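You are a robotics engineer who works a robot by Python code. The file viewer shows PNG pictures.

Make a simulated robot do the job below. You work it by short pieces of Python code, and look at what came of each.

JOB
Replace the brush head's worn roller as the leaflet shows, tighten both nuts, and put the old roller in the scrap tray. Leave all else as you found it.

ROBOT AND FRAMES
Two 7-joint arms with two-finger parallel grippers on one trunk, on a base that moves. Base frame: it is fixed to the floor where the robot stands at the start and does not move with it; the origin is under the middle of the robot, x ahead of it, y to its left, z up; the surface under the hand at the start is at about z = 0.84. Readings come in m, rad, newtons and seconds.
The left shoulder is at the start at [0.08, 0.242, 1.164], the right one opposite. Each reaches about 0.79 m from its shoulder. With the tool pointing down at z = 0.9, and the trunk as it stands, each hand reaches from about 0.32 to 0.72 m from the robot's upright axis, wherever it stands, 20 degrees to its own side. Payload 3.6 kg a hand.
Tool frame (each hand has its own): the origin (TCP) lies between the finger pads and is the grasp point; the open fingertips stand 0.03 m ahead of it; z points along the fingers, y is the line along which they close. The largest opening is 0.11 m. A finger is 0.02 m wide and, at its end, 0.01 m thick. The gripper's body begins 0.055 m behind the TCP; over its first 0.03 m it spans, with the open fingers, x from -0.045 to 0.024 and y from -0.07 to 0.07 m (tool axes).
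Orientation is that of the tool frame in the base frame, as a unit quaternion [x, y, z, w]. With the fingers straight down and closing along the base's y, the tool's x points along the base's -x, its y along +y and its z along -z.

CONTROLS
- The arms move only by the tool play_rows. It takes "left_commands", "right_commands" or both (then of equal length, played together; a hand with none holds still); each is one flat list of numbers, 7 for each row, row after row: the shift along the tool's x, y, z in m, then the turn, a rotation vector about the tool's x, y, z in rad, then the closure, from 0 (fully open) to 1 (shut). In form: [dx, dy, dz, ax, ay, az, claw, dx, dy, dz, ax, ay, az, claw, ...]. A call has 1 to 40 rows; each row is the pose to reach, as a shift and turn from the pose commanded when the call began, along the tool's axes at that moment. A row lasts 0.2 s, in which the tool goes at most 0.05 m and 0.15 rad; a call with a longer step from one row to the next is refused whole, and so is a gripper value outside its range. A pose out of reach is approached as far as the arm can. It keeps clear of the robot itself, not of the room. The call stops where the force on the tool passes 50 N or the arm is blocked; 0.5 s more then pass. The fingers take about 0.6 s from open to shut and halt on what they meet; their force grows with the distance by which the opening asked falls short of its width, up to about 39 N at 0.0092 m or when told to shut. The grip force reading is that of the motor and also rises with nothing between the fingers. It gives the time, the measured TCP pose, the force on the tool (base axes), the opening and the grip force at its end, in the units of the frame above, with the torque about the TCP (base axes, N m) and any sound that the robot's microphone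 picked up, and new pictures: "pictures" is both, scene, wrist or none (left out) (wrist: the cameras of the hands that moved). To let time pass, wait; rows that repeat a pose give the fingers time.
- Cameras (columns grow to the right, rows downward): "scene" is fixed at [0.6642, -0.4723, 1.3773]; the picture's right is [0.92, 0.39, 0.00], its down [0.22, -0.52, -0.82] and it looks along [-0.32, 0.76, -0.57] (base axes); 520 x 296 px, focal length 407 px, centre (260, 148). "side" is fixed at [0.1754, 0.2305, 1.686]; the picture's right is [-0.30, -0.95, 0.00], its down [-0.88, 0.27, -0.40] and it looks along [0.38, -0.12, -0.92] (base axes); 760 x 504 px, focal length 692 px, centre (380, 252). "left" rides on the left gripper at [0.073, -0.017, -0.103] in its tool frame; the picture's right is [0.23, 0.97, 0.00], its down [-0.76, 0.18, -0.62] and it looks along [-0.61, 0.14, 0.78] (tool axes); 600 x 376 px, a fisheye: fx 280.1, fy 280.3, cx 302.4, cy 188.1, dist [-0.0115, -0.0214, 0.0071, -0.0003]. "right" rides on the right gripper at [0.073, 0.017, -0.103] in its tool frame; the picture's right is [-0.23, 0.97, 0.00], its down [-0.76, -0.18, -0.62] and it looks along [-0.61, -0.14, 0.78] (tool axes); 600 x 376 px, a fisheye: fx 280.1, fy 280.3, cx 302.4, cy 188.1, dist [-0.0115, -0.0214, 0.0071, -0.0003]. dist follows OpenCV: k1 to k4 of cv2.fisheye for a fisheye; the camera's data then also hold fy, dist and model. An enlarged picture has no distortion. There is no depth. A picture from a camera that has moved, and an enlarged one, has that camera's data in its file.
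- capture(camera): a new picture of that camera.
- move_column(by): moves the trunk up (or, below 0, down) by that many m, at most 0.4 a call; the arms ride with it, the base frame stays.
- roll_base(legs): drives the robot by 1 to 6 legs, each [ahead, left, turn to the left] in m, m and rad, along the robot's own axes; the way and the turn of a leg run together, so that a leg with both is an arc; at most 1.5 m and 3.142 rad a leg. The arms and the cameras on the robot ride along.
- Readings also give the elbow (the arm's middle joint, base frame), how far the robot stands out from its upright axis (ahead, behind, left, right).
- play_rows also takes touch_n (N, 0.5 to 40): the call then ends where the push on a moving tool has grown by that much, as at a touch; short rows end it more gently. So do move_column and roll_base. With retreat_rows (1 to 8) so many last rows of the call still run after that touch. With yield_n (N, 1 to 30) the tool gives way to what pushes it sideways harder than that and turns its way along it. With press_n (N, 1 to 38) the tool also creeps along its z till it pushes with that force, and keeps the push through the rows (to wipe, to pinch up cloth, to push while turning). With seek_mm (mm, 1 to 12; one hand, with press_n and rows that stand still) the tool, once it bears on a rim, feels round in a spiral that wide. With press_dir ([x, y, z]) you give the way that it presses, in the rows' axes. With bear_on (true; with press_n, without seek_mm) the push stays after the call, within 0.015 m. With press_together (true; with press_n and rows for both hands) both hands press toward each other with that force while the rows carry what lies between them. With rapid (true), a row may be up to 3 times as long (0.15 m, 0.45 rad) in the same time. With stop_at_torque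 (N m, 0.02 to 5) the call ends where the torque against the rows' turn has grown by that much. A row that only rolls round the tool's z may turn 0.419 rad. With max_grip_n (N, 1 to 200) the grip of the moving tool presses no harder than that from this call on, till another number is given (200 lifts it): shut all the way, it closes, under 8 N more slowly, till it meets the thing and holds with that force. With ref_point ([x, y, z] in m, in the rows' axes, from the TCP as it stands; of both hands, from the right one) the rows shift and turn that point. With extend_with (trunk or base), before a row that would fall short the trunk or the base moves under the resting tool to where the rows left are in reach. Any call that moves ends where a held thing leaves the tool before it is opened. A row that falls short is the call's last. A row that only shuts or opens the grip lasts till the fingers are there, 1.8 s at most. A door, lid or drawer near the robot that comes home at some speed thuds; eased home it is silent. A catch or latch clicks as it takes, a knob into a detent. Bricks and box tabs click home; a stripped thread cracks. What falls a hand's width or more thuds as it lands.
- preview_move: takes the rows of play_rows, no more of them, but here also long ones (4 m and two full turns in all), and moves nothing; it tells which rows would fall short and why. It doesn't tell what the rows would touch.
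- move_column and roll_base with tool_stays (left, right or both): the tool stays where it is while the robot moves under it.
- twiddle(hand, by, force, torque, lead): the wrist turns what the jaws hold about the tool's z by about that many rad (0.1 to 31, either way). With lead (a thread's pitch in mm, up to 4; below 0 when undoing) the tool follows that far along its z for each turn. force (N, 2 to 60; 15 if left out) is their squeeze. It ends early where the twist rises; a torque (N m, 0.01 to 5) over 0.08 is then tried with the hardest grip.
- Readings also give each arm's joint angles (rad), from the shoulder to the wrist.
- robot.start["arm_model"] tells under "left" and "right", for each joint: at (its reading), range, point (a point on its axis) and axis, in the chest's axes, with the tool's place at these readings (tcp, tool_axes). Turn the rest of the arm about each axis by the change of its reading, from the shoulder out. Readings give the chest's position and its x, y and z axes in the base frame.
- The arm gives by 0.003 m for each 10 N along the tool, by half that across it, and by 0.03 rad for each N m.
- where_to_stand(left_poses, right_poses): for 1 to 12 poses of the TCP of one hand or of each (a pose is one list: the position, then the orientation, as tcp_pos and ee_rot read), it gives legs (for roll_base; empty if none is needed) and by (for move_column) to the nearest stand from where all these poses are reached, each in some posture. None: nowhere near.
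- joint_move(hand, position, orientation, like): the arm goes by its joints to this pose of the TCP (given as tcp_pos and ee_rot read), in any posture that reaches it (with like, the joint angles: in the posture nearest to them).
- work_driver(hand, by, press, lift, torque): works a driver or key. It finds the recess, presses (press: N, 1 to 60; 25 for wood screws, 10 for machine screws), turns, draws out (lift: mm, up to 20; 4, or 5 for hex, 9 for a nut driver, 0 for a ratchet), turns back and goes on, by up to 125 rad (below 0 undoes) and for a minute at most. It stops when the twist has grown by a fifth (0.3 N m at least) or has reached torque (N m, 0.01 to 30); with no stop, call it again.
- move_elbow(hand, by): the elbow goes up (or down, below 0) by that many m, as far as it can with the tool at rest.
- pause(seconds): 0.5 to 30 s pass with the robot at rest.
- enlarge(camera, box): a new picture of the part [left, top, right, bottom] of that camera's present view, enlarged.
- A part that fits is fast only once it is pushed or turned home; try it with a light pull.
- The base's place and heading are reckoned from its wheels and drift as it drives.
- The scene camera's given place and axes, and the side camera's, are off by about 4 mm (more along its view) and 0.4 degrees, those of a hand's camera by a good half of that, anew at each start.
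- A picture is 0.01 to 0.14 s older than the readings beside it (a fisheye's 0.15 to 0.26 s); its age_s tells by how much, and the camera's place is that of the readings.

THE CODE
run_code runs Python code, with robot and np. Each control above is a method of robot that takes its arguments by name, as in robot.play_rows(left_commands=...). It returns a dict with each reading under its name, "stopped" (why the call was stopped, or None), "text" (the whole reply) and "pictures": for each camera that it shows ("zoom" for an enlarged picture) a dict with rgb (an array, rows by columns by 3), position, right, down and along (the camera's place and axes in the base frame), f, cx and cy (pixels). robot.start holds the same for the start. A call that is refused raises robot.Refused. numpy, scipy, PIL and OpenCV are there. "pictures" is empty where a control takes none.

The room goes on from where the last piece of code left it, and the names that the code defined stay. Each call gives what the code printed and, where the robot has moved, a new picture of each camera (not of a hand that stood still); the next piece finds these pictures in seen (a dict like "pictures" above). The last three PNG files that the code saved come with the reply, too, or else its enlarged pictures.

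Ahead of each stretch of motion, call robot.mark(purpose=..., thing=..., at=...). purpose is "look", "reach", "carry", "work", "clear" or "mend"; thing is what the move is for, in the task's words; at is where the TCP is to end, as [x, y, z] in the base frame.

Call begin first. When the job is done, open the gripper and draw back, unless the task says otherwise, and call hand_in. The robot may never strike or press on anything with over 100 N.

Request:
begin()

```text
The code runs in /workdir/runs/start0.
t: 0.0
left_tcp_pos: [0.3446, 0.2263, 1.1068]
left_ee_rot: [-0.001, 1.0, -0.001, -0.001]
left_contact_force: [-0.2, 0.9, -0.1]
left_torque: [-0.03, 0.03, -0.02]
left_opening: 0.1101
left_gripper_force: 0.0
left_joint angles: [1.878, 0.997, -1.194, 2.309, -2.068, 2.388, -2.649]
left_elbow: [0.2705, 0.4872, 1.2028]
right_tcp_pos: [0.4414, -0.0489, 1.0632]
right_ee_rot: [0.0, 1.0, 0.0, -0.001]
right_contact_force: [0.4, -0.3, -0.6]
right_torque: [0.01, -0.02, -0.02]
right_opening: 0.11
right_gripper_force: 0.1
right_joint angles: [2.105, 0.37, -1.714, 1.801, -1.801, 1.798, -2.311]
right_elbow: [0.3594, -0.3276, 1.2649]
trunk travel left (down, up): [-0.28, 0.483]
robot x, y, heading: [0.0011, -0.0042, -0.002]
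stands out: [0.5, 0.27, 0.558, 0.386]
chest position: [0.0604, -0.0, 1.1664]
chest axes: [[0.986, 0.0, -0.1666], [0.0, 1.0, -0.0001], [0.1666, 0.0001, 0.986]]
at 0 s; pictures: scene, right, left, side
```

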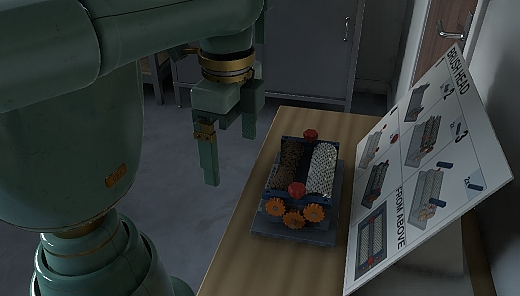

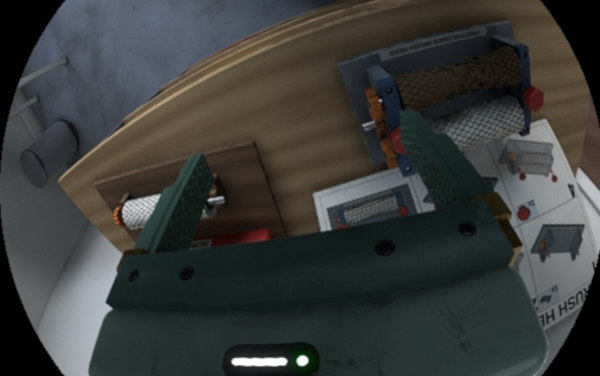

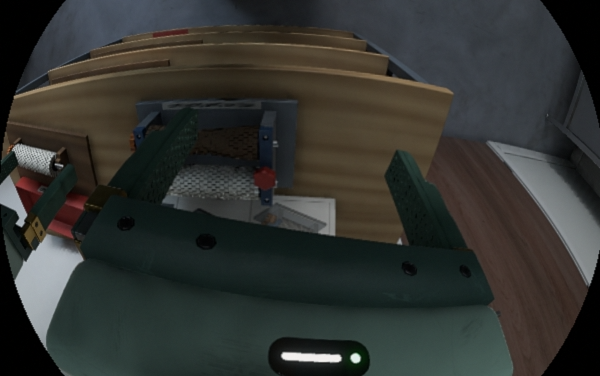

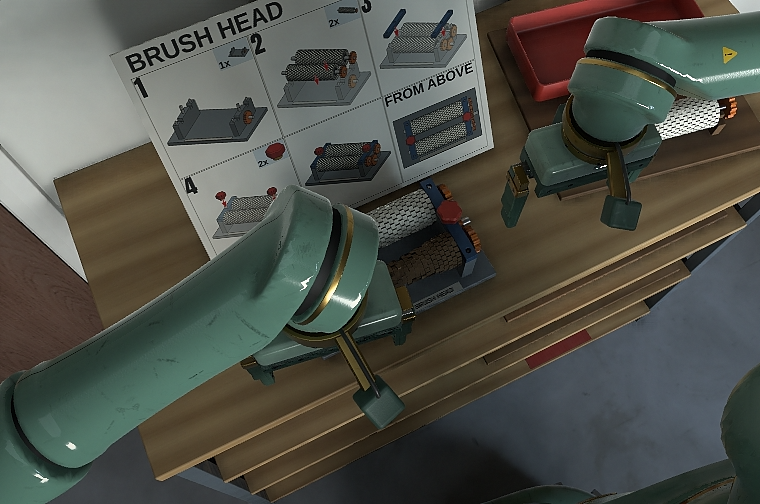

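```python
from PIL import Image
import cv2
def sv(p,name):
    Image.fromarray(p['rgb']).save(name)
def zoom(cam,box,name=None):
    r=robot.enlarge(camera=cam,box=box)
    p=r['pictures']['zoom']
    if name: sv(p,name)
    return p
z1=zoom('side',[110,0,310,170],'z1.png')
z2=zoom('side',[250,0,500,170],'z2.png')
z3=zoom('side',[170,110,400,260],'z3.png')
print({k:v for k,v in z1.items() if k!='rgb'}, z1['rgb'].shape)
print(robot.start.keys())
print(robot.start['arm_model'])
```

```text
{'position': array([0.1754, 0.2305, 1.686 ]), 'right': array([-0.298 , -0.9546,  0.    ]), 'down': array([-0.8751,  0.2732, -0.3994]), 'along': array([ 0.3812, -0.119 , -0.9168]), 'f': 2052.7, 'cx': 884.0, 'cy': 747.1, 'age_s': 0.043} (504, 760, 3)
dict_keys(['stopped', 'text', 't', 'left_tcp_pos', 'left_ee_rot', 'left_contact_force', 'left_torque', 'left_opening', 'left_gripper_force', 'left_joint angles', 'left_elbow', 'right_tcp_pos', 'right_ee_rot', 'right_contact_force', 'right_torque', 'right_opening', 'right_gripper_force', 'right_joint angles', 'right_elbow', 'trunk travel left (down, up)', 'robot x, y, heading', 'stands out', 'chest position', 'chest axes', 'pictures', 'arm_model'])
{'left': {'at': [1.87763, 0.99588, -1.1945, 2.30959, -2.06734, 2.38744, -2.64941], 'range': [[-1.15192, 2.96706], [-0.40143, 2.56563], [-2.56563, 2.56563], [0.03491, 2.51327], [-2.86234, 2.86234], [-2.86234, 2.86234], [-3.00197, 3.00197]], 'point': [[0.0193, 0.1736, 0.0002], [0.0193, 0.2416, 0.0002], [0.0678, 0.3201, 0.0156], [0.1995, 0.4887, 0.0687], [0.234, 0.4103, 0.1135], [0.2573, 0.2264, 0.1766], [0.2664, 0.2263, 0.1224]], 'axis': [[0.0, -1.0, -0.0001], [-0.3026, -0.0001, 0.9531], [-0.5182, -0.8393, -0.1646], [0.5753, -0.1997, -0.7932], [-0.1189, 0.939, -0.3226], [0.3193, 0.7652, 0.5591], [-0.1657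, 0.0023, 0.9862]], 'slides': [False, False, False, False, False, False, False], 'tcp': [0.2888, 0.226, -0.0107], 'tool_axes': [[-0.9862, -0.0021, -0.1657], [-0.0017, 1.0, -0.0026], [0.1657, -0.0023, -0.9862]]}, 'right': {'at': [2.10417, 0.37053, -1.71479, 1.8017, -1.80066, 1.79769, -2.31064], 'range': [[-1.15192, 2.96706], [-0.40143, 2.56563], [-2.56563, 2.56563], [0.03491, 2.51327], [-2.86234, 2.86234], [-2.86234, 2.86234], [-3.00197, 3.00197]], 'point': [[0.0193, -0.1738, 0.0002], [0.0193, -0.2418, 0.0002], [0.0944, -0.2757, 0.0446], [0.2808, -0.3279, 0.1499], [0.3234, -0.2416, 0.159], [0.3602, -0.0495, 0.149], [0.3693, -0.0495, 0.0948]], 'axis': [[0.0, -1.0, -0.0001], [0.5089, 0.0001, -0.8608], [0.8024, -0.3621, 0.4743], [-0.4589, 0.1336, 0.8784], [0.1877, 0.9809, -0.0511], [-0.5477, 0.5835, -0.5996], [0.1662, -0.0001, -0.9861]], 'slides': [False, False, False, False, False, False, False], 'tcp': [0.3918, -0.0496, -0.0383], 'tool_axes': [[-0.9861, -0.0003, -0.1662], [-0.0003, 1.0, -0.0001], [0.1662, -0.0001, -0.9861]]}}
at 0 s; pictures: z1.png, z2.png, z3.png
```

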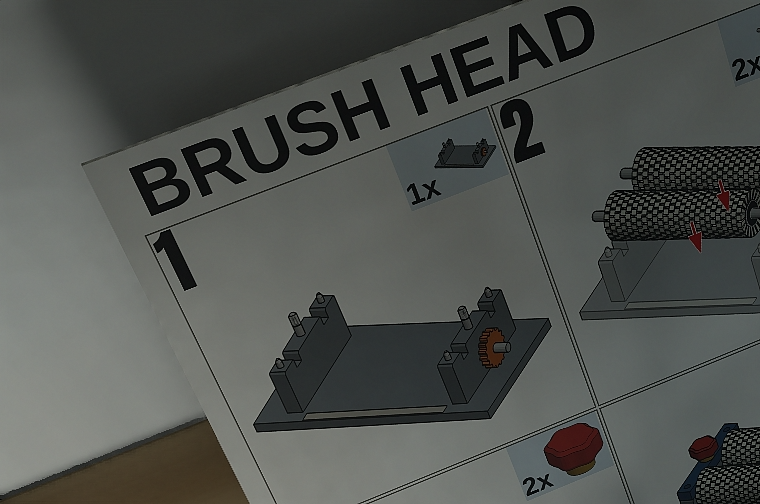

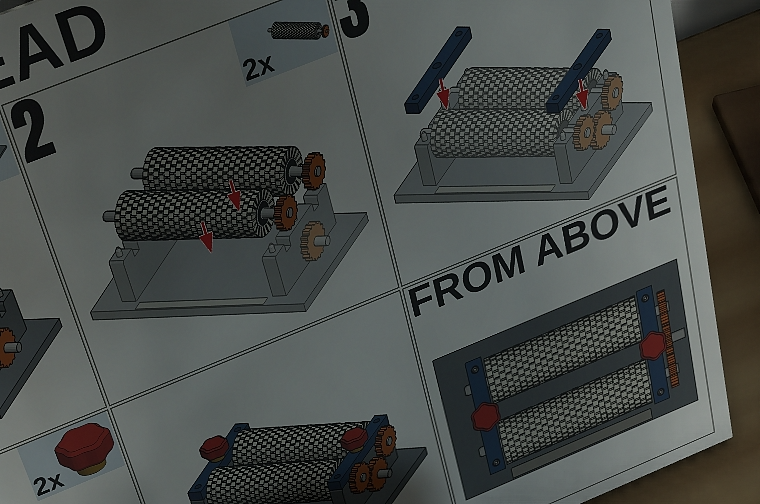

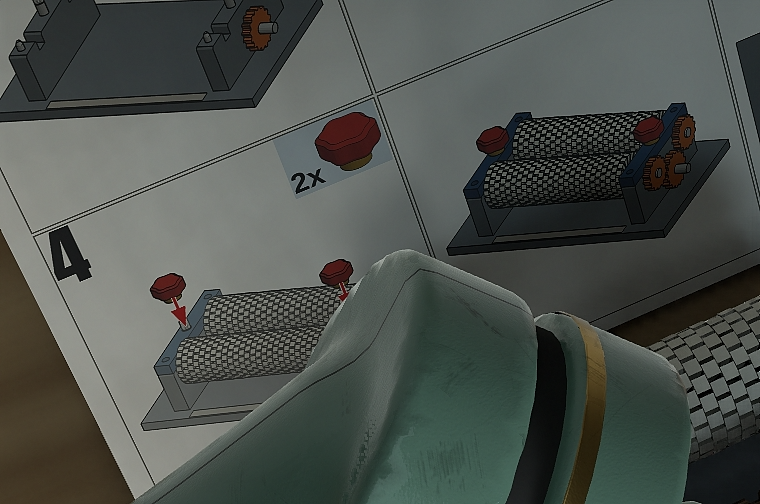

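```python
z1=zoom('side',[350,160,520,320],'z1.png')
z2=zoom('scene',[240,115,360,255],'z2.png')
z3=zoom('side',[480,0,760,220],'z3.png')
print(z2['rgb'].shape)
```

```text
(296, 520, 3)
at 0 s; pictures: z1.png, z2.png, z3.png
```

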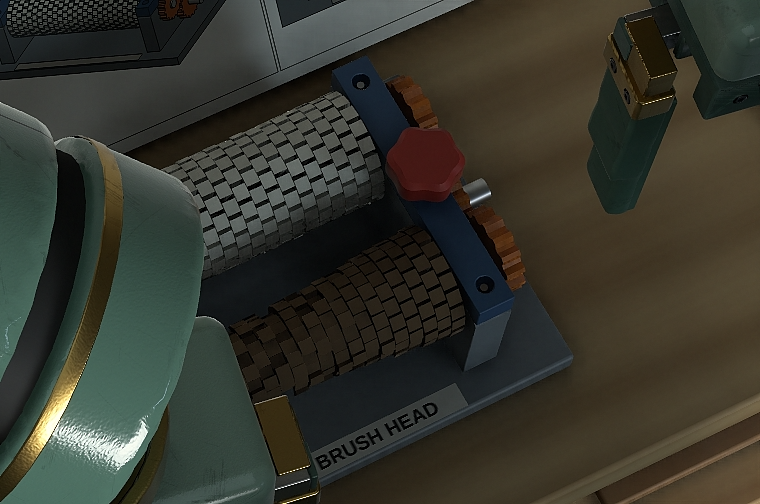

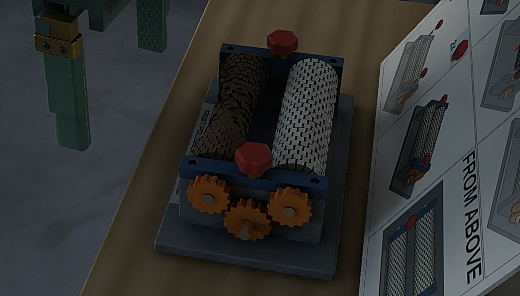

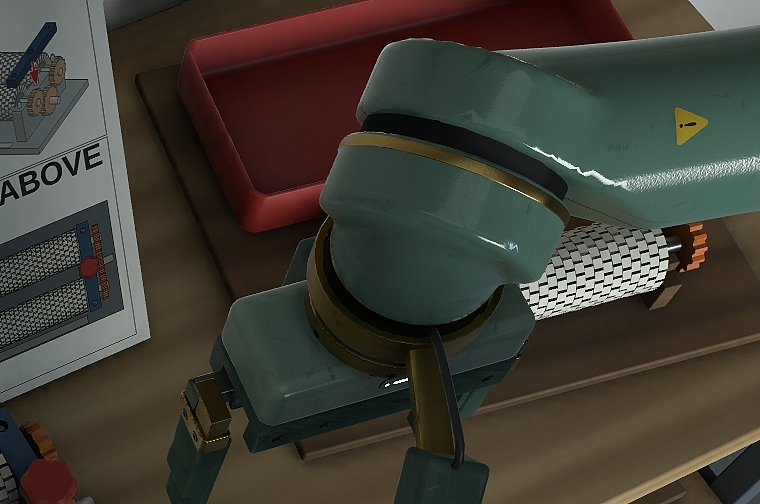

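```python
zr1=zoom('right',[330,10,560,180],'z1.png')
zr2=zoom('right',[80,130,300,270],'z2.png')
zl1=zoom('left',[110,80,320,220],'z3.png')
```

```text
at 0 s; pictures: z1.png, z2.png, z3.png
```

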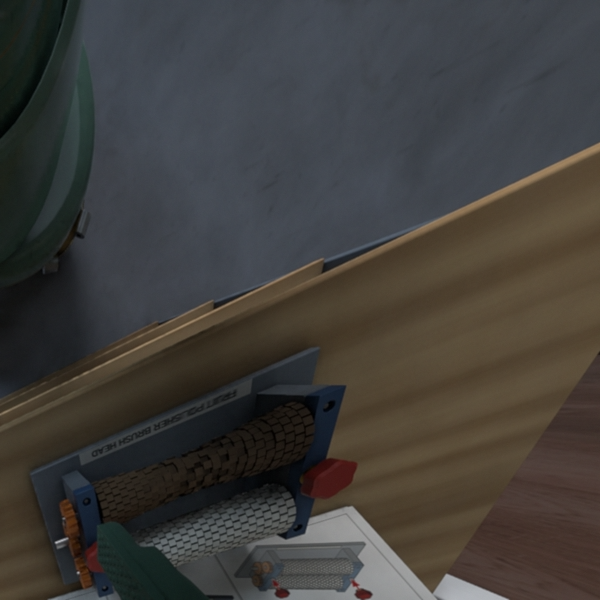

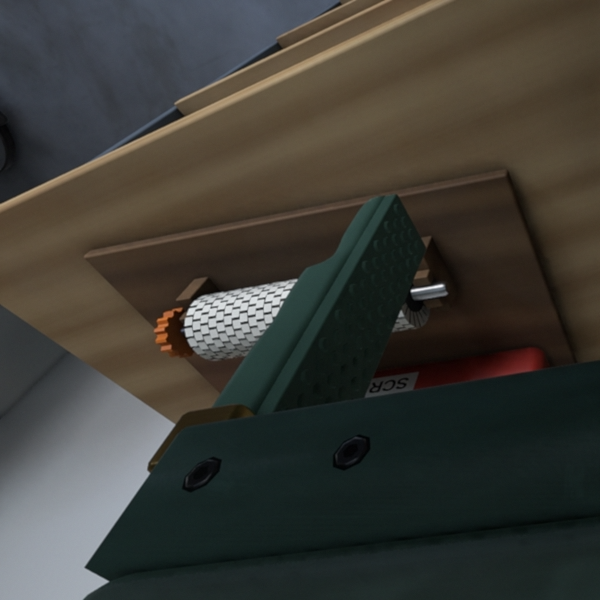

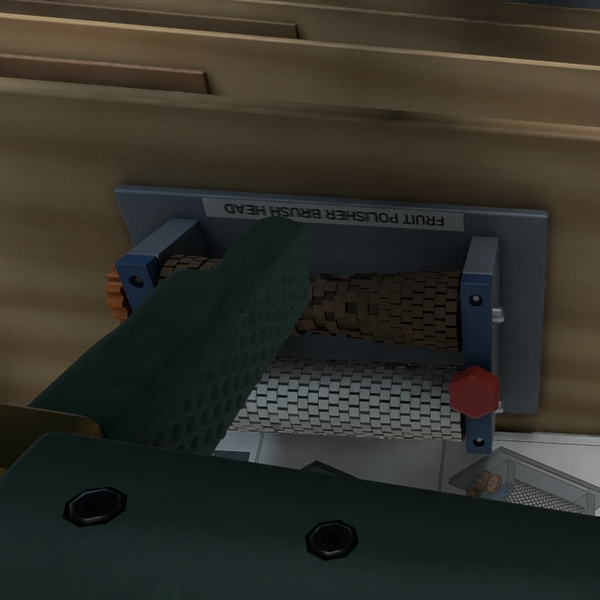

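```python
def bright(p,name,g=0.6,s=1):
    a=(255*(p['rgb']/255.)**g).astype(np.uint8)
    im=Image.fromarray(a)
    if s!=1: im=im.resize((int(im.width*s),int(im.height*s)),Image.BICUBIC)
    im.save(name)
A1=zoom('side',[400,170,510,280]); bright(A1,'z1.png',s=1.5)
A2=zoom('scene',[250,175,345,250]); bright(A2,'z2.png',s=2)
A3=zoom('scene',[270,120,350,170]); bright(A3,'z3.png',s=2)
for p in (A1,A2,A3,zr1,zl1): print({k:v for k,v in p.items() if k!='rgb'})
```

```text
{'position': array([0.1754, 0.2305, 1.686 ]), 'right': array([-0.298 , -0.9546,  0.    ]), 'down': array([-0.8751,  0.2732, -0.3994]), 'along': array([ 0.3812, -0.119 , -0.9168]), 'f': 3172.3, 'cx': 36.4, 'cy': 375.7, 'age_s': 0.043}
{'position': array([ 0.6642, -0.4723,  1.3773]), 'right': array([0.9204, 0.3909, 0.    ]), 'down': array([ 0.221 , -0.5204, -0.8248]), 'along': array([-0.3225,  0.7592, -0.5654]), 'f': 1604.8, 'cx': 112.0, 'cy': -106.6, 'age_s': 0.028}
{'position': array([ 0.6642, -0.4723,  1.3773]), 'right': array([0.9204, 0.3909, 0.    ]), 'down': array([ 0.221 , -0.5204, -0.8248]), 'along': array([-0.3225,  0.7592, -0.5654]), 'f': 2407.2, 'cx': -36.0, 'cy': 165.8, 'age_s': 0.028}
{'position': array([ 0.3669, -0.0319,  1.1659]), 'right': array([ 2.277e-01,  9.737e-01, -4.000e-04]), 'down': array([ 0.7617, -0.1779,  0.6231]), 'along': array([ 0.6067, -0.1421, -0.7821]), 'f': 283.7, 'cx': -8.5, 'cy': 608.1, 'age_s': 0.172}
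{'position': array([0.2701, 0.2089, 1.2109]), 'right': array([-0.2284,  0.9736, -0.0035]), 'down': array([0.7619, 0.1811, 0.6219]), 'along': array([ 0.6061,  0.1393, -0.7831]), 'f': 623.3, 'cx': 558.4, 'cy': 413.3, 'age_s': 0.171}
at 0 s; pictures: z1.png, z2.png, z3.png
```

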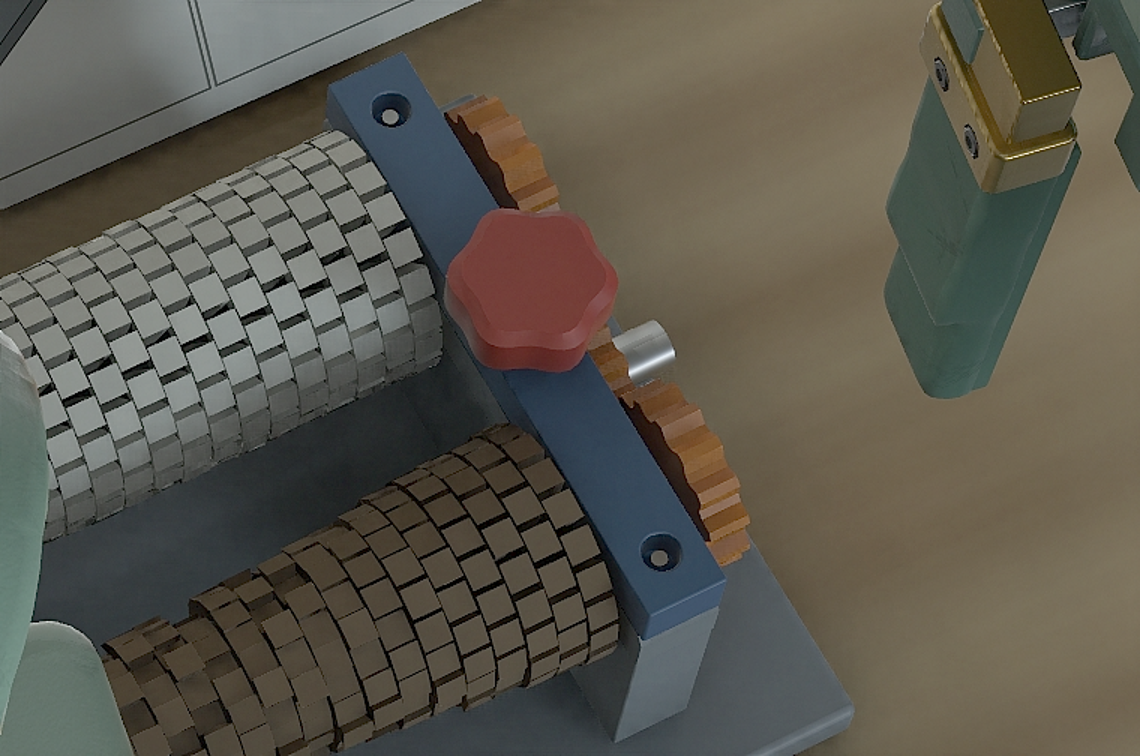

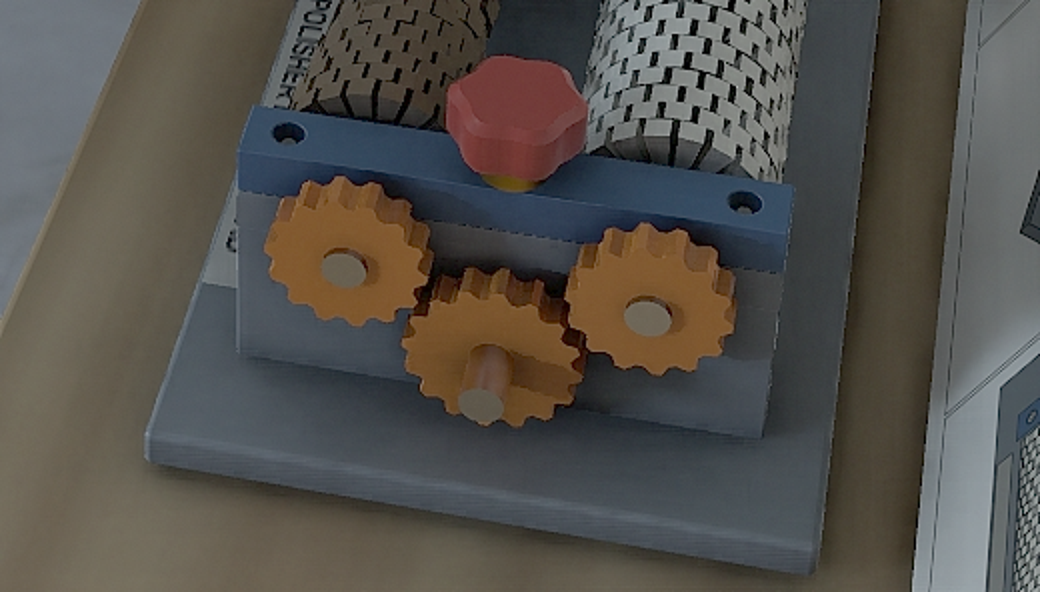

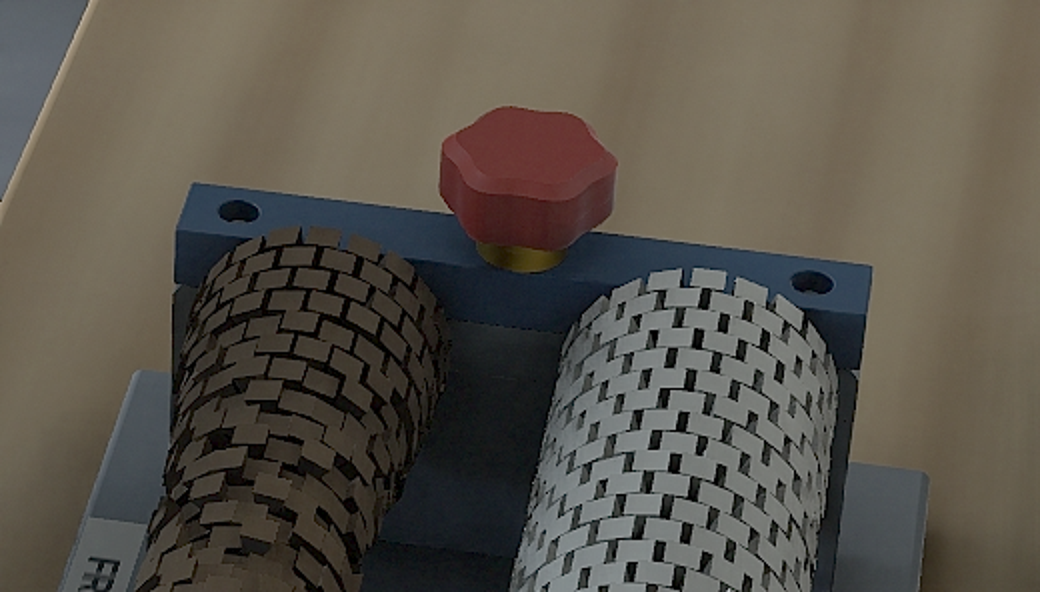

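```python
np.set_printoptions(precision=4,suppress=True,linewidth=150)
def ray(p,u,v,s=1):
    u=u/s;v=v/s
    if 'dist' in p and p.get('dist') is not None and len(p['dist']) and np.any(p['dist']):
        K=np.array([[p['f'],0,p['cx']],[0,p.get('fy',p['f']),p['cy']],[0,0,1.]])
        x,y=cv2.fisheye.undistortPoints(np.array([[[u,v]]],float),K,np.array(p['dist'],float))[0,0]
    else:
        x=(u-p['cx'])/p['f'];y=(v-p['cy'])/p['f']
    d=x*np.array(p['right'])+y*np.array(p['down'])+np.array(p['along'])
    return np.array(p['position'],float),d/np.linalg.norm(d)
def tri(*rays):
    A=np.zeros((3,3));b=np.zeros(3)
    for o,d in rays:
        M=np.eye(3)-np.outer(d,d);A+=M;b+=M@o
    X=np.linalg.solve(A,b)
    return X,np.array([np.linalg.norm(np.cross(X-o,d)) for o,d in rays])
def onz(r,z):
    o,d=r;return o+d*(z-o[2])/d[2]
def proj(p,X,s=1):
    v=np.array(X)-p['position'];c=np.array([v@p['right'],v@p['down'],v@p['along']])
    if p.get('dist') is not None and np.any(p['dist']):
        K=np.array([[p['f'],0,p['cx']],[0,p.get('fy',p['f']),p['cy']],[0,0,1.]])
        return cv2.fisheye.projectPoints(c.reshape(1,1,3),np.zeros(3),np.zeros(3),K,np.array(p['dist'],float))[0][0,0]*s
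    return np.array([p['cx']+p['f']*c[0]/c[2],p['cy']+p['f']*c[1]/c[2]])*s
pts={
'Rhole_near':[(A1,661,552,1.5),(A2,289,132,2),(zl1,136,281,1),(zr1,87,501,1)],
'Rhole_far':[(A1,391,109,1.5),(A2,745,202,2)],
'Rnut_top':[(A1,534,274,1.5),(A2,517,93,2)],
'Rbar_near_out':[(A1,726,578,1.5),(A2,238,151,2),(zl1,116,264,1)],
'Rbar_near_in':[(A1,649,613,1.5),(A2,253,106,2),(zl1,146,266,1)],
'Rbar_far_out':[(A1,404,53,1.5),(A2,788,235,2)],
'Rbar_far_in':[(A1,329,85,1.5),(A2,794,186,2)],
'plate_near_R_top':[(A1,853,707,1.5),(A2,146,434,2),(zl1,113,191,1),(zr1,31,470,1)],
'wall_near_out_bot':[(A1,686,709,1.5),(A2,238,353,2)],
'Lhole_near':[(A3,238,211,2),(zl1,476,300,1),(zr1,329,405,1)],
'Lhole_far':[(A3,812,283,2),(zl1,479,442,1),(zr1,299,528,1)],
'Lnut_top':[(A3,529,146,2),(zl1,475,394,1)],
'plate_near_L_top':[(A3,134,372,2),(zl1,548,214,1),(zr1,319,348,1)],
}
G={}
for k,v in pts.items():
    X,e=tri(*[ray(*a) for a in v]);G[k]=X;print(k,X,e*1000)
    if len(v)>2: print('    first2',tri(*[ray(*a) for a in v[:2]])[0])
```

```text
Rhole_near [0.465  0.0289 0.916 ] [1.3185 1.6574 1.4082 1.634 ]
    first2 [0.4663 0.0281 0.9165]
Rhole_far [0.5646 0.0447 0.9168] [0.744 0.744]
Rnut_top [0.5152 0.0363 0.9373] [0.608 0.608]
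Rbar_near_out [0.4578 0.019  0.915 ] [0.8191 1.0706 1.0784]
    first2 [0.4583 0.0187 0.9159]
Rbar_near_in [0.4552 0.0341 0.9153] [0.6596 0.8779 1.0774]
    first2 [0.4557 0.0339 0.9161]
Rbar_far_out [0.5755 0.0385 0.9163] [0.9382 0.9382]
Rbar_far_in [0.5729 0.0539 0.9166] [0.7595 0.7595]
plate_near_R_top [ 0.4471 -0.0108  0.854 ] [1.7691 2.2052 1.1833 3.7418]
    first2 [ 0.449  -0.0118  0.8542]
wall_near_out_bot [0.458  0.0187 0.8549] [1.0193 1.0193]
Lhole_near [0.4354 0.2022 0.9151] [1.7034 1.002  0.7238]
    first2 [0.4356 0.2022 0.9155]
Lhole_far [0.534  0.2192 0.9156] [1.5342 1.4993 0.6352]
    first2 [0.5344 0.2189 0.9155]
Lnut_top [0.4838 0.2113 0.9347] [2.3957 2.3957]
plate_near_L_top [0.4057 0.2334 0.8525] [1.4266 1.9363 0.8198]
    first2 [0.4053 0.2336 0.8525]
at 0 s; pictures: none, as the robot has not moved
```

```python
th=np.radians(9.7)
U=np.array([np.cos(th),np.sin(th),0]);W=np.array([-np.sin(th),np.cos(th),0]);Z=np.array([0,0,1.])
SR=np.array([0.5150,0.0365,0]);SL=np.array([0.4850,0.2106,0]);C0=(SR+SL)/2
def hf(X): 
    d=np.array(X)-C0;return np.array([d@U,d@W,d[2]])
def H(u,w,z): return C0+u*U+w*W+z*Z
def onplane(r,P,n):
    o,d=r;return o+d*((P-o)@n)/(d@n)
for k,X in G.items(): print(k,hf(X))
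for w in (-0.104,-0.108,-0.112):
  print(w,[hf(onplane(ray(A2,*uv,2),H(0,w,0),W)) for uv in [(344,270),(648,319),(491,362)]])
# wall/bar seam on the outer face
print(hf(onplane(ray(A2,239,190,2),H(0,-0.0963,0),W)),hf(onplane(ray(A2,783,273,2),H(0,-0.0963,0),W)),hf(onplane(ray(A2,238,151,2),H(0,-0.0963,0),W)))
B1=zoom('left',[225,100,305,210]); bright(B1,'z1.png',s=1.6)
B2=zoom('right',[355,55,445,175]); bright(B2,'z2.png',s=1.6)
B3=zoom('side',[640,70,760,160]); bright(B3,'z3.png',s=1.5)
S0=robot.start['pictures']
print({k:v for k,v in S0['left'].items() if k!='rgb'})
for nm,a,b in [('leaf BR',(494,148),(343,297)),('leaf TL',(110,55),(457,43))]:
    print(nm,tri(ray(S0['side'],*a),ray(S0['scene'],*b)))
```

```text
Rhole_near [-0.0504 -0.0875  0.916 ]
Rhole_far [ 0.0504 -0.0886  0.9168]
Rnut_top [ 0.0003 -0.0886  0.9373]
Rbar_near_out [-0.0592 -0.096   0.915 ]
Rbar_near_in [-0.0592 -0.0806  0.9153]
Rbar_far_out [ 0.0601 -0.0966  0.9163]
Rbar_far_in [ 0.0601 -0.0809  0.9166]
plate_near_R_top [-0.0748 -0.1235  0.854 ]
wall_near_out_bot [-0.059  -0.0963  0.8549]
Lhole_near [-0.0505  0.0884  0.9151]
Lhole_far [0.0497 0.0886 0.9156]
Lnut_top [-0.0012  0.0892  0.9347]
plate_near_L_top [-0.0744  0.1242  0.8525]
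-0.104 [array([-0.0325, -0.104 ,  0.8936]), array([ 0.034 , -0.104 ,  0.8937]), array([ 0.0009, -0.104 ,  0.8734])]
-0.108 [array([-0.0318, -0.108 ,  0.8974]), array([ 0.0342, -0.108 ,  0.8974]), array([ 0.0014, -0.108 ,  0.8773])]
-0.112 [array([-0.0311, -0.112 ,  0.9012]), array([ 0.0344, -0.112 ,  0.9012]), array([ 0.0019, -0.112 ,  0.8813])]
[-0.0579 -0.0963  0.9049] [ 0.0609 -0.0963  0.9058] [-0.0582 -0.0963  0.9162]
{'position': array([0.2701, 0.2089, 1.2109]), 'right': array([-0.2284,  0.9736, -0.0035]), 'down': array([0.7619, 0.1811, 0.6219]), 'along': array([ 0.6061,  0.1393, -0.7831]), 'f': 280.1, 'cx': 302.4, 'cy': 188.1, 'fy': 280.3, 'dist': array([-0.0115, -0.0214,  0.0071, -0.0003]), 'model': 'fisheye', 'age_s': 0.171}
leaf BR (array([ 0.6301, -0.0788,  0.849 ]), array([0.0018, 0.0018]))
leaf TL (array([0.7146, 0.3573, 1.1068]), array([0.0007, 0.0007]))
at 0 s; pictures: z1.png, z2.png, z3.png
```

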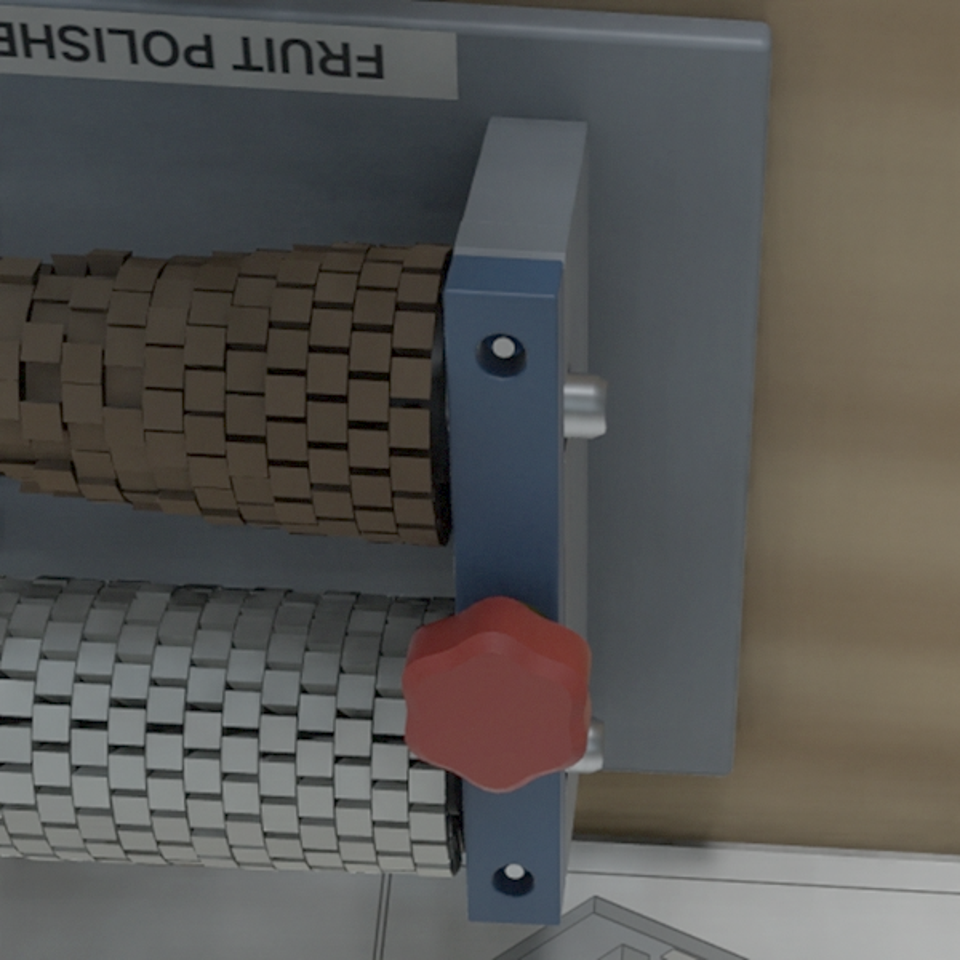

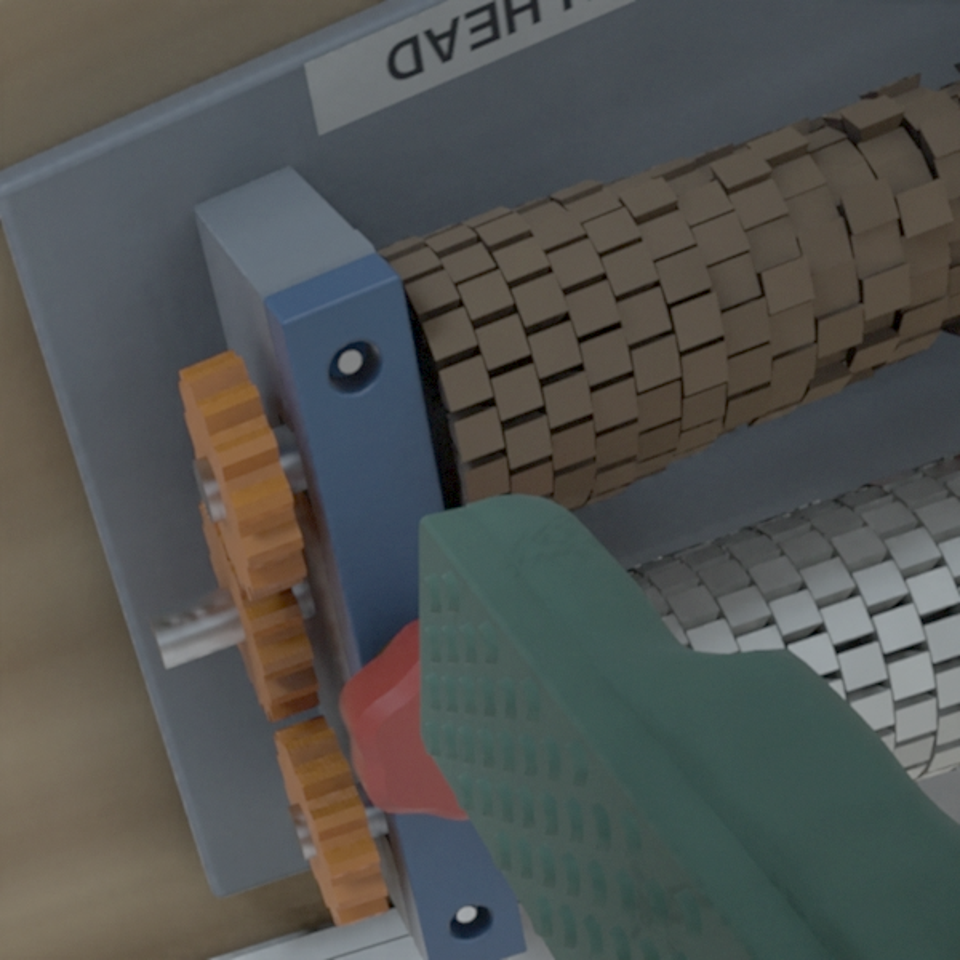

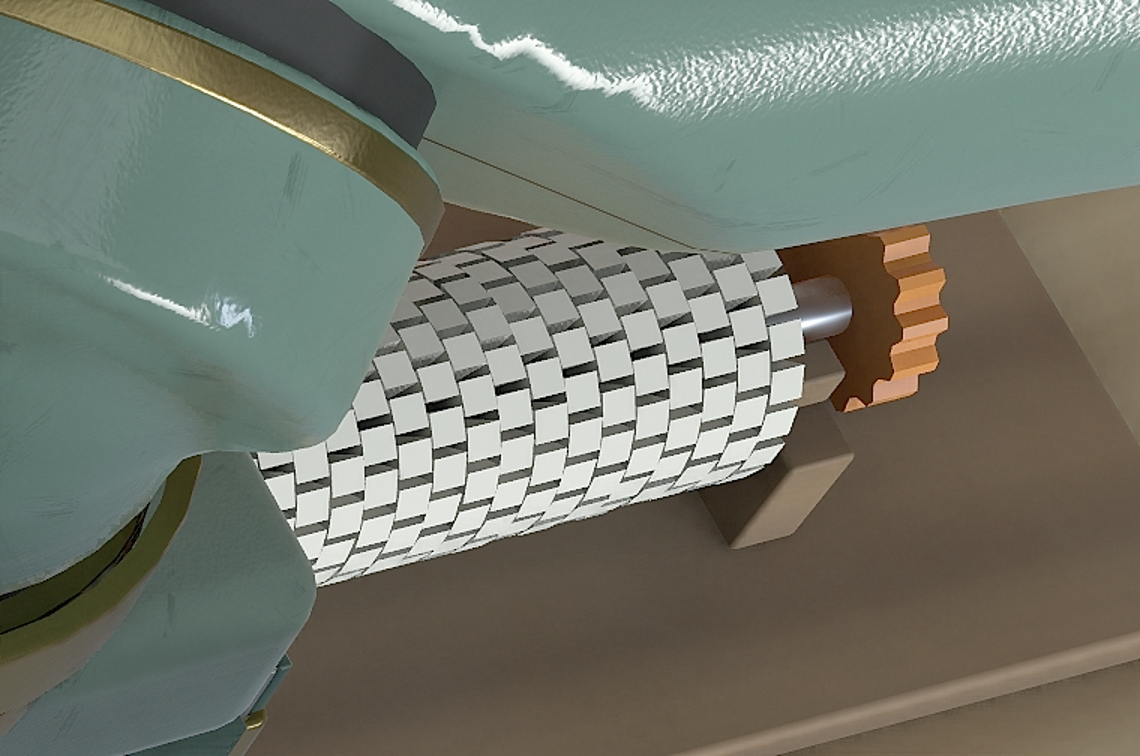

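```python
from scipy.spatial.transform import Rotation as Rot
ST=robot.start
def pose(r,h): return np.array(r[h+'_tcp_pos'],float),Rot.from_quat(r[h+'_ee_rot']).as_matrix()
def overlay(p,name,segs=(),pts=(),s=1.5,g=0.6):
    a=(255*(p['rgb']/255.)**g).astype(np.uint8)
    a=cv2.resize(a,None,fx=s,fy=s,interpolation=cv2.INTER_CUBIC)
    f=lambda X: tuple(int(round(c*16)) for c in (proj(p,X,s)-0.5))
    for A,B in segs: cv2.line(a,f(A),f(B),(255,255,0),1,cv2.LINE_AA,4)
    for X in pts: cv2.circle(a,f(X),40,(0,255,0),1,cv2.LINE_AA,4)
    if name: Image.fromarray(a).save(name)
    return a
def boxsegs(f,a,b):
    import itertools
    S=[]
    for i in range(3):
        o=[j for j in range(3) if j!=i]
        for c in itertools.product((0,1),(0,1)):
            p=[0]*3;q=[0]*3;p[i]=a[i];q[i]=b[i]
            for j,k in zip(o,c): p[j]=q[j]=(a,b)[k][j]
            S.append((f(*p),f(*q)))
    return S
def fingersegs(r,h):
    P,R=pose(r,h);o=r[h+'_opening']/2
    f=lambda x,y,z:P+R@np.array([x,y,z])
    return boxsegs(f,(-.01,o,0),(.01,o+.01,.03))+boxsegs(f,(-.01,-o,0),(.01,-o-.01,.03))
F1=zoom('side',[485,170,545,235]); overlay(F1,'z1.png',fingersegs(ST,'right'))
F2=zoom('scene',[180,105,275,195]); overlay(F2,'z2.png',fingersegs(ST,'right'),s=2.4)
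F3=zoom('right',[370,90,470,210]); overlay(F3,'z3.png',fingersegs(ST,'right'))
# roller radius
def linedist(r,P,D):
    o,d=r;n=np.cross(d,D);n/=np.linalg.norm(n);return (o-P)@n
for u,p,uv,s in [(-.033,B1,(420,246),1.6),(-.033,B1,(420,545),1.6),(.033,B1,(380,597),1.6),(.033,B1,(400,875),1.6),(.033,A3,(535,500),2),(.033,A3,(830,500),2),(.033,A1,(250,168),1.5),(.033,A1,(330,412),1.5)]:
    print(linedist(ray(p,*uv,s),H(u,0,0.899),W))
```

```text
-0.023849190088430918
0.021216662915660715
-0.024823820732573183
0.022324552329161543
-0.021910624012087303
0.025959424007719337
0.023367299768893797
-0.023794459586652522
at 0 s; pictures: z1.png, z2.png, z3.png
```

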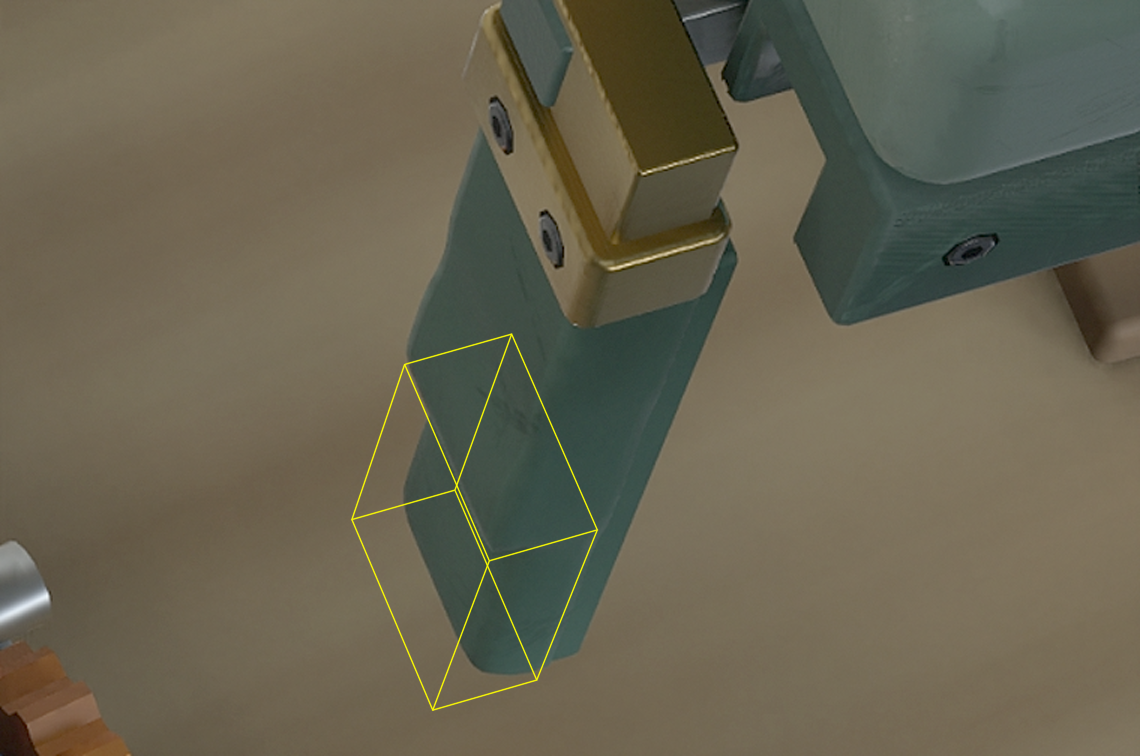

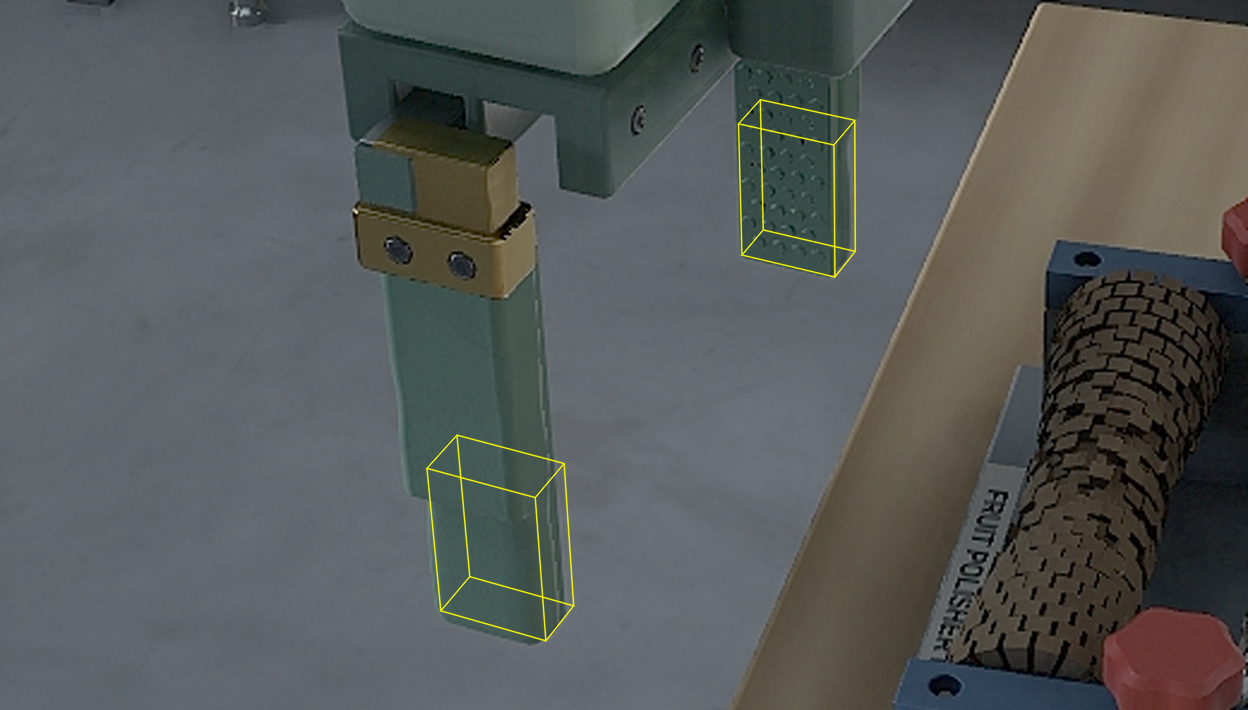

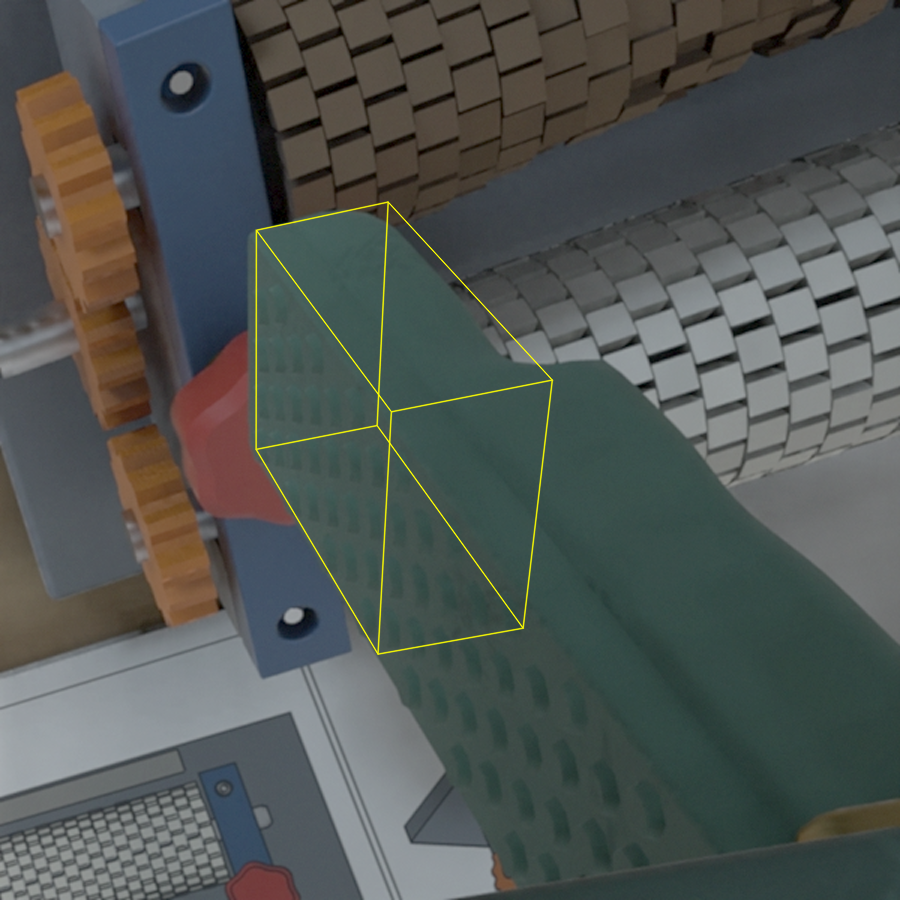

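```python
F4=zoom('right',[165,135,235,205]); a=overlay(F4,None,fingersegs(ST,'right'),s=1)
F5=zoom('right',[380,95,440,155]); b=overlay(F5,None,fingersegs(ST,'right'),s=1)
Image.fromarray(np.hstack([a,b])).save('z1.png')
F6=zoom('left',[160,92,220,152]); a=overlay(F6,None,fingersegs(ST,'left'),s=1,g=0.45)
F7=zoom('left',[365,135,435,205]); b=overlay(F7,None,fingersegs(ST,'left'),s=1,g=0.45)
Image.fromarray(np.hstack([a,b])).save('z2.png')
for p,h,sg in [(F4,'right',-1),(F5,'right',1),(F6,'left',-1),(F7,'left',1)]:
    P,R=pose(ST,h);print([proj(p,P+R@np.array([x,sg*.055,.03])) for x in (.01,-.01)])
for nm,uv,z in [('board NL',(560,197),.85),('board FL',(487,32),.85),('table NL',(157,478),.843),('table FL',(55,180),.843),('table NR',(760,191),.843),('tray NL top',(537,87),.88),('tray FL top',(510,18),.88)]:
    X=onz(ray(S0['side'],*uv),z);print(nm,X,hf(X))
```

```text
[array([367.0231, 171.6196]), array([476.0372, 376.8776])]
[array([195.1222, 208.2663]), array([194.7793, 480.4435])]
[array([468.9752, 236.9405]), array([468.0708, 500.7668])]
[array([278.791, 163.36 ]), array([168.7978, 370.8508])]
board NL [ 0.5279 -0.1368  0.85  ] [-0.0163 -0.2613  0.85  ]
board FL [ 0.8244 -0.1434  0.85  ] [ 0.2748 -0.3178  0.85  ]
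table NL [0.3296 0.454  0.843 ] [-0.1123  0.3544  0.843 ]
table FL [0.7649 0.5201 0.843 ] [0.3279 0.3462 0.843 ]
table NR [ 0.4572 -0.4073  0.843 ] [-0.1316 -0.516   0.843 ]
tray NL top [ 0.6876 -0.1624  0.88  ] [ 0.1368 -0.3135  0.88  ]
tray FL top [ 0.8156 -0.1721  0.88  ] [ 0.2613 -0.3446  0.88  ]
at 0 s; pictures: z1.png, z2.png
```

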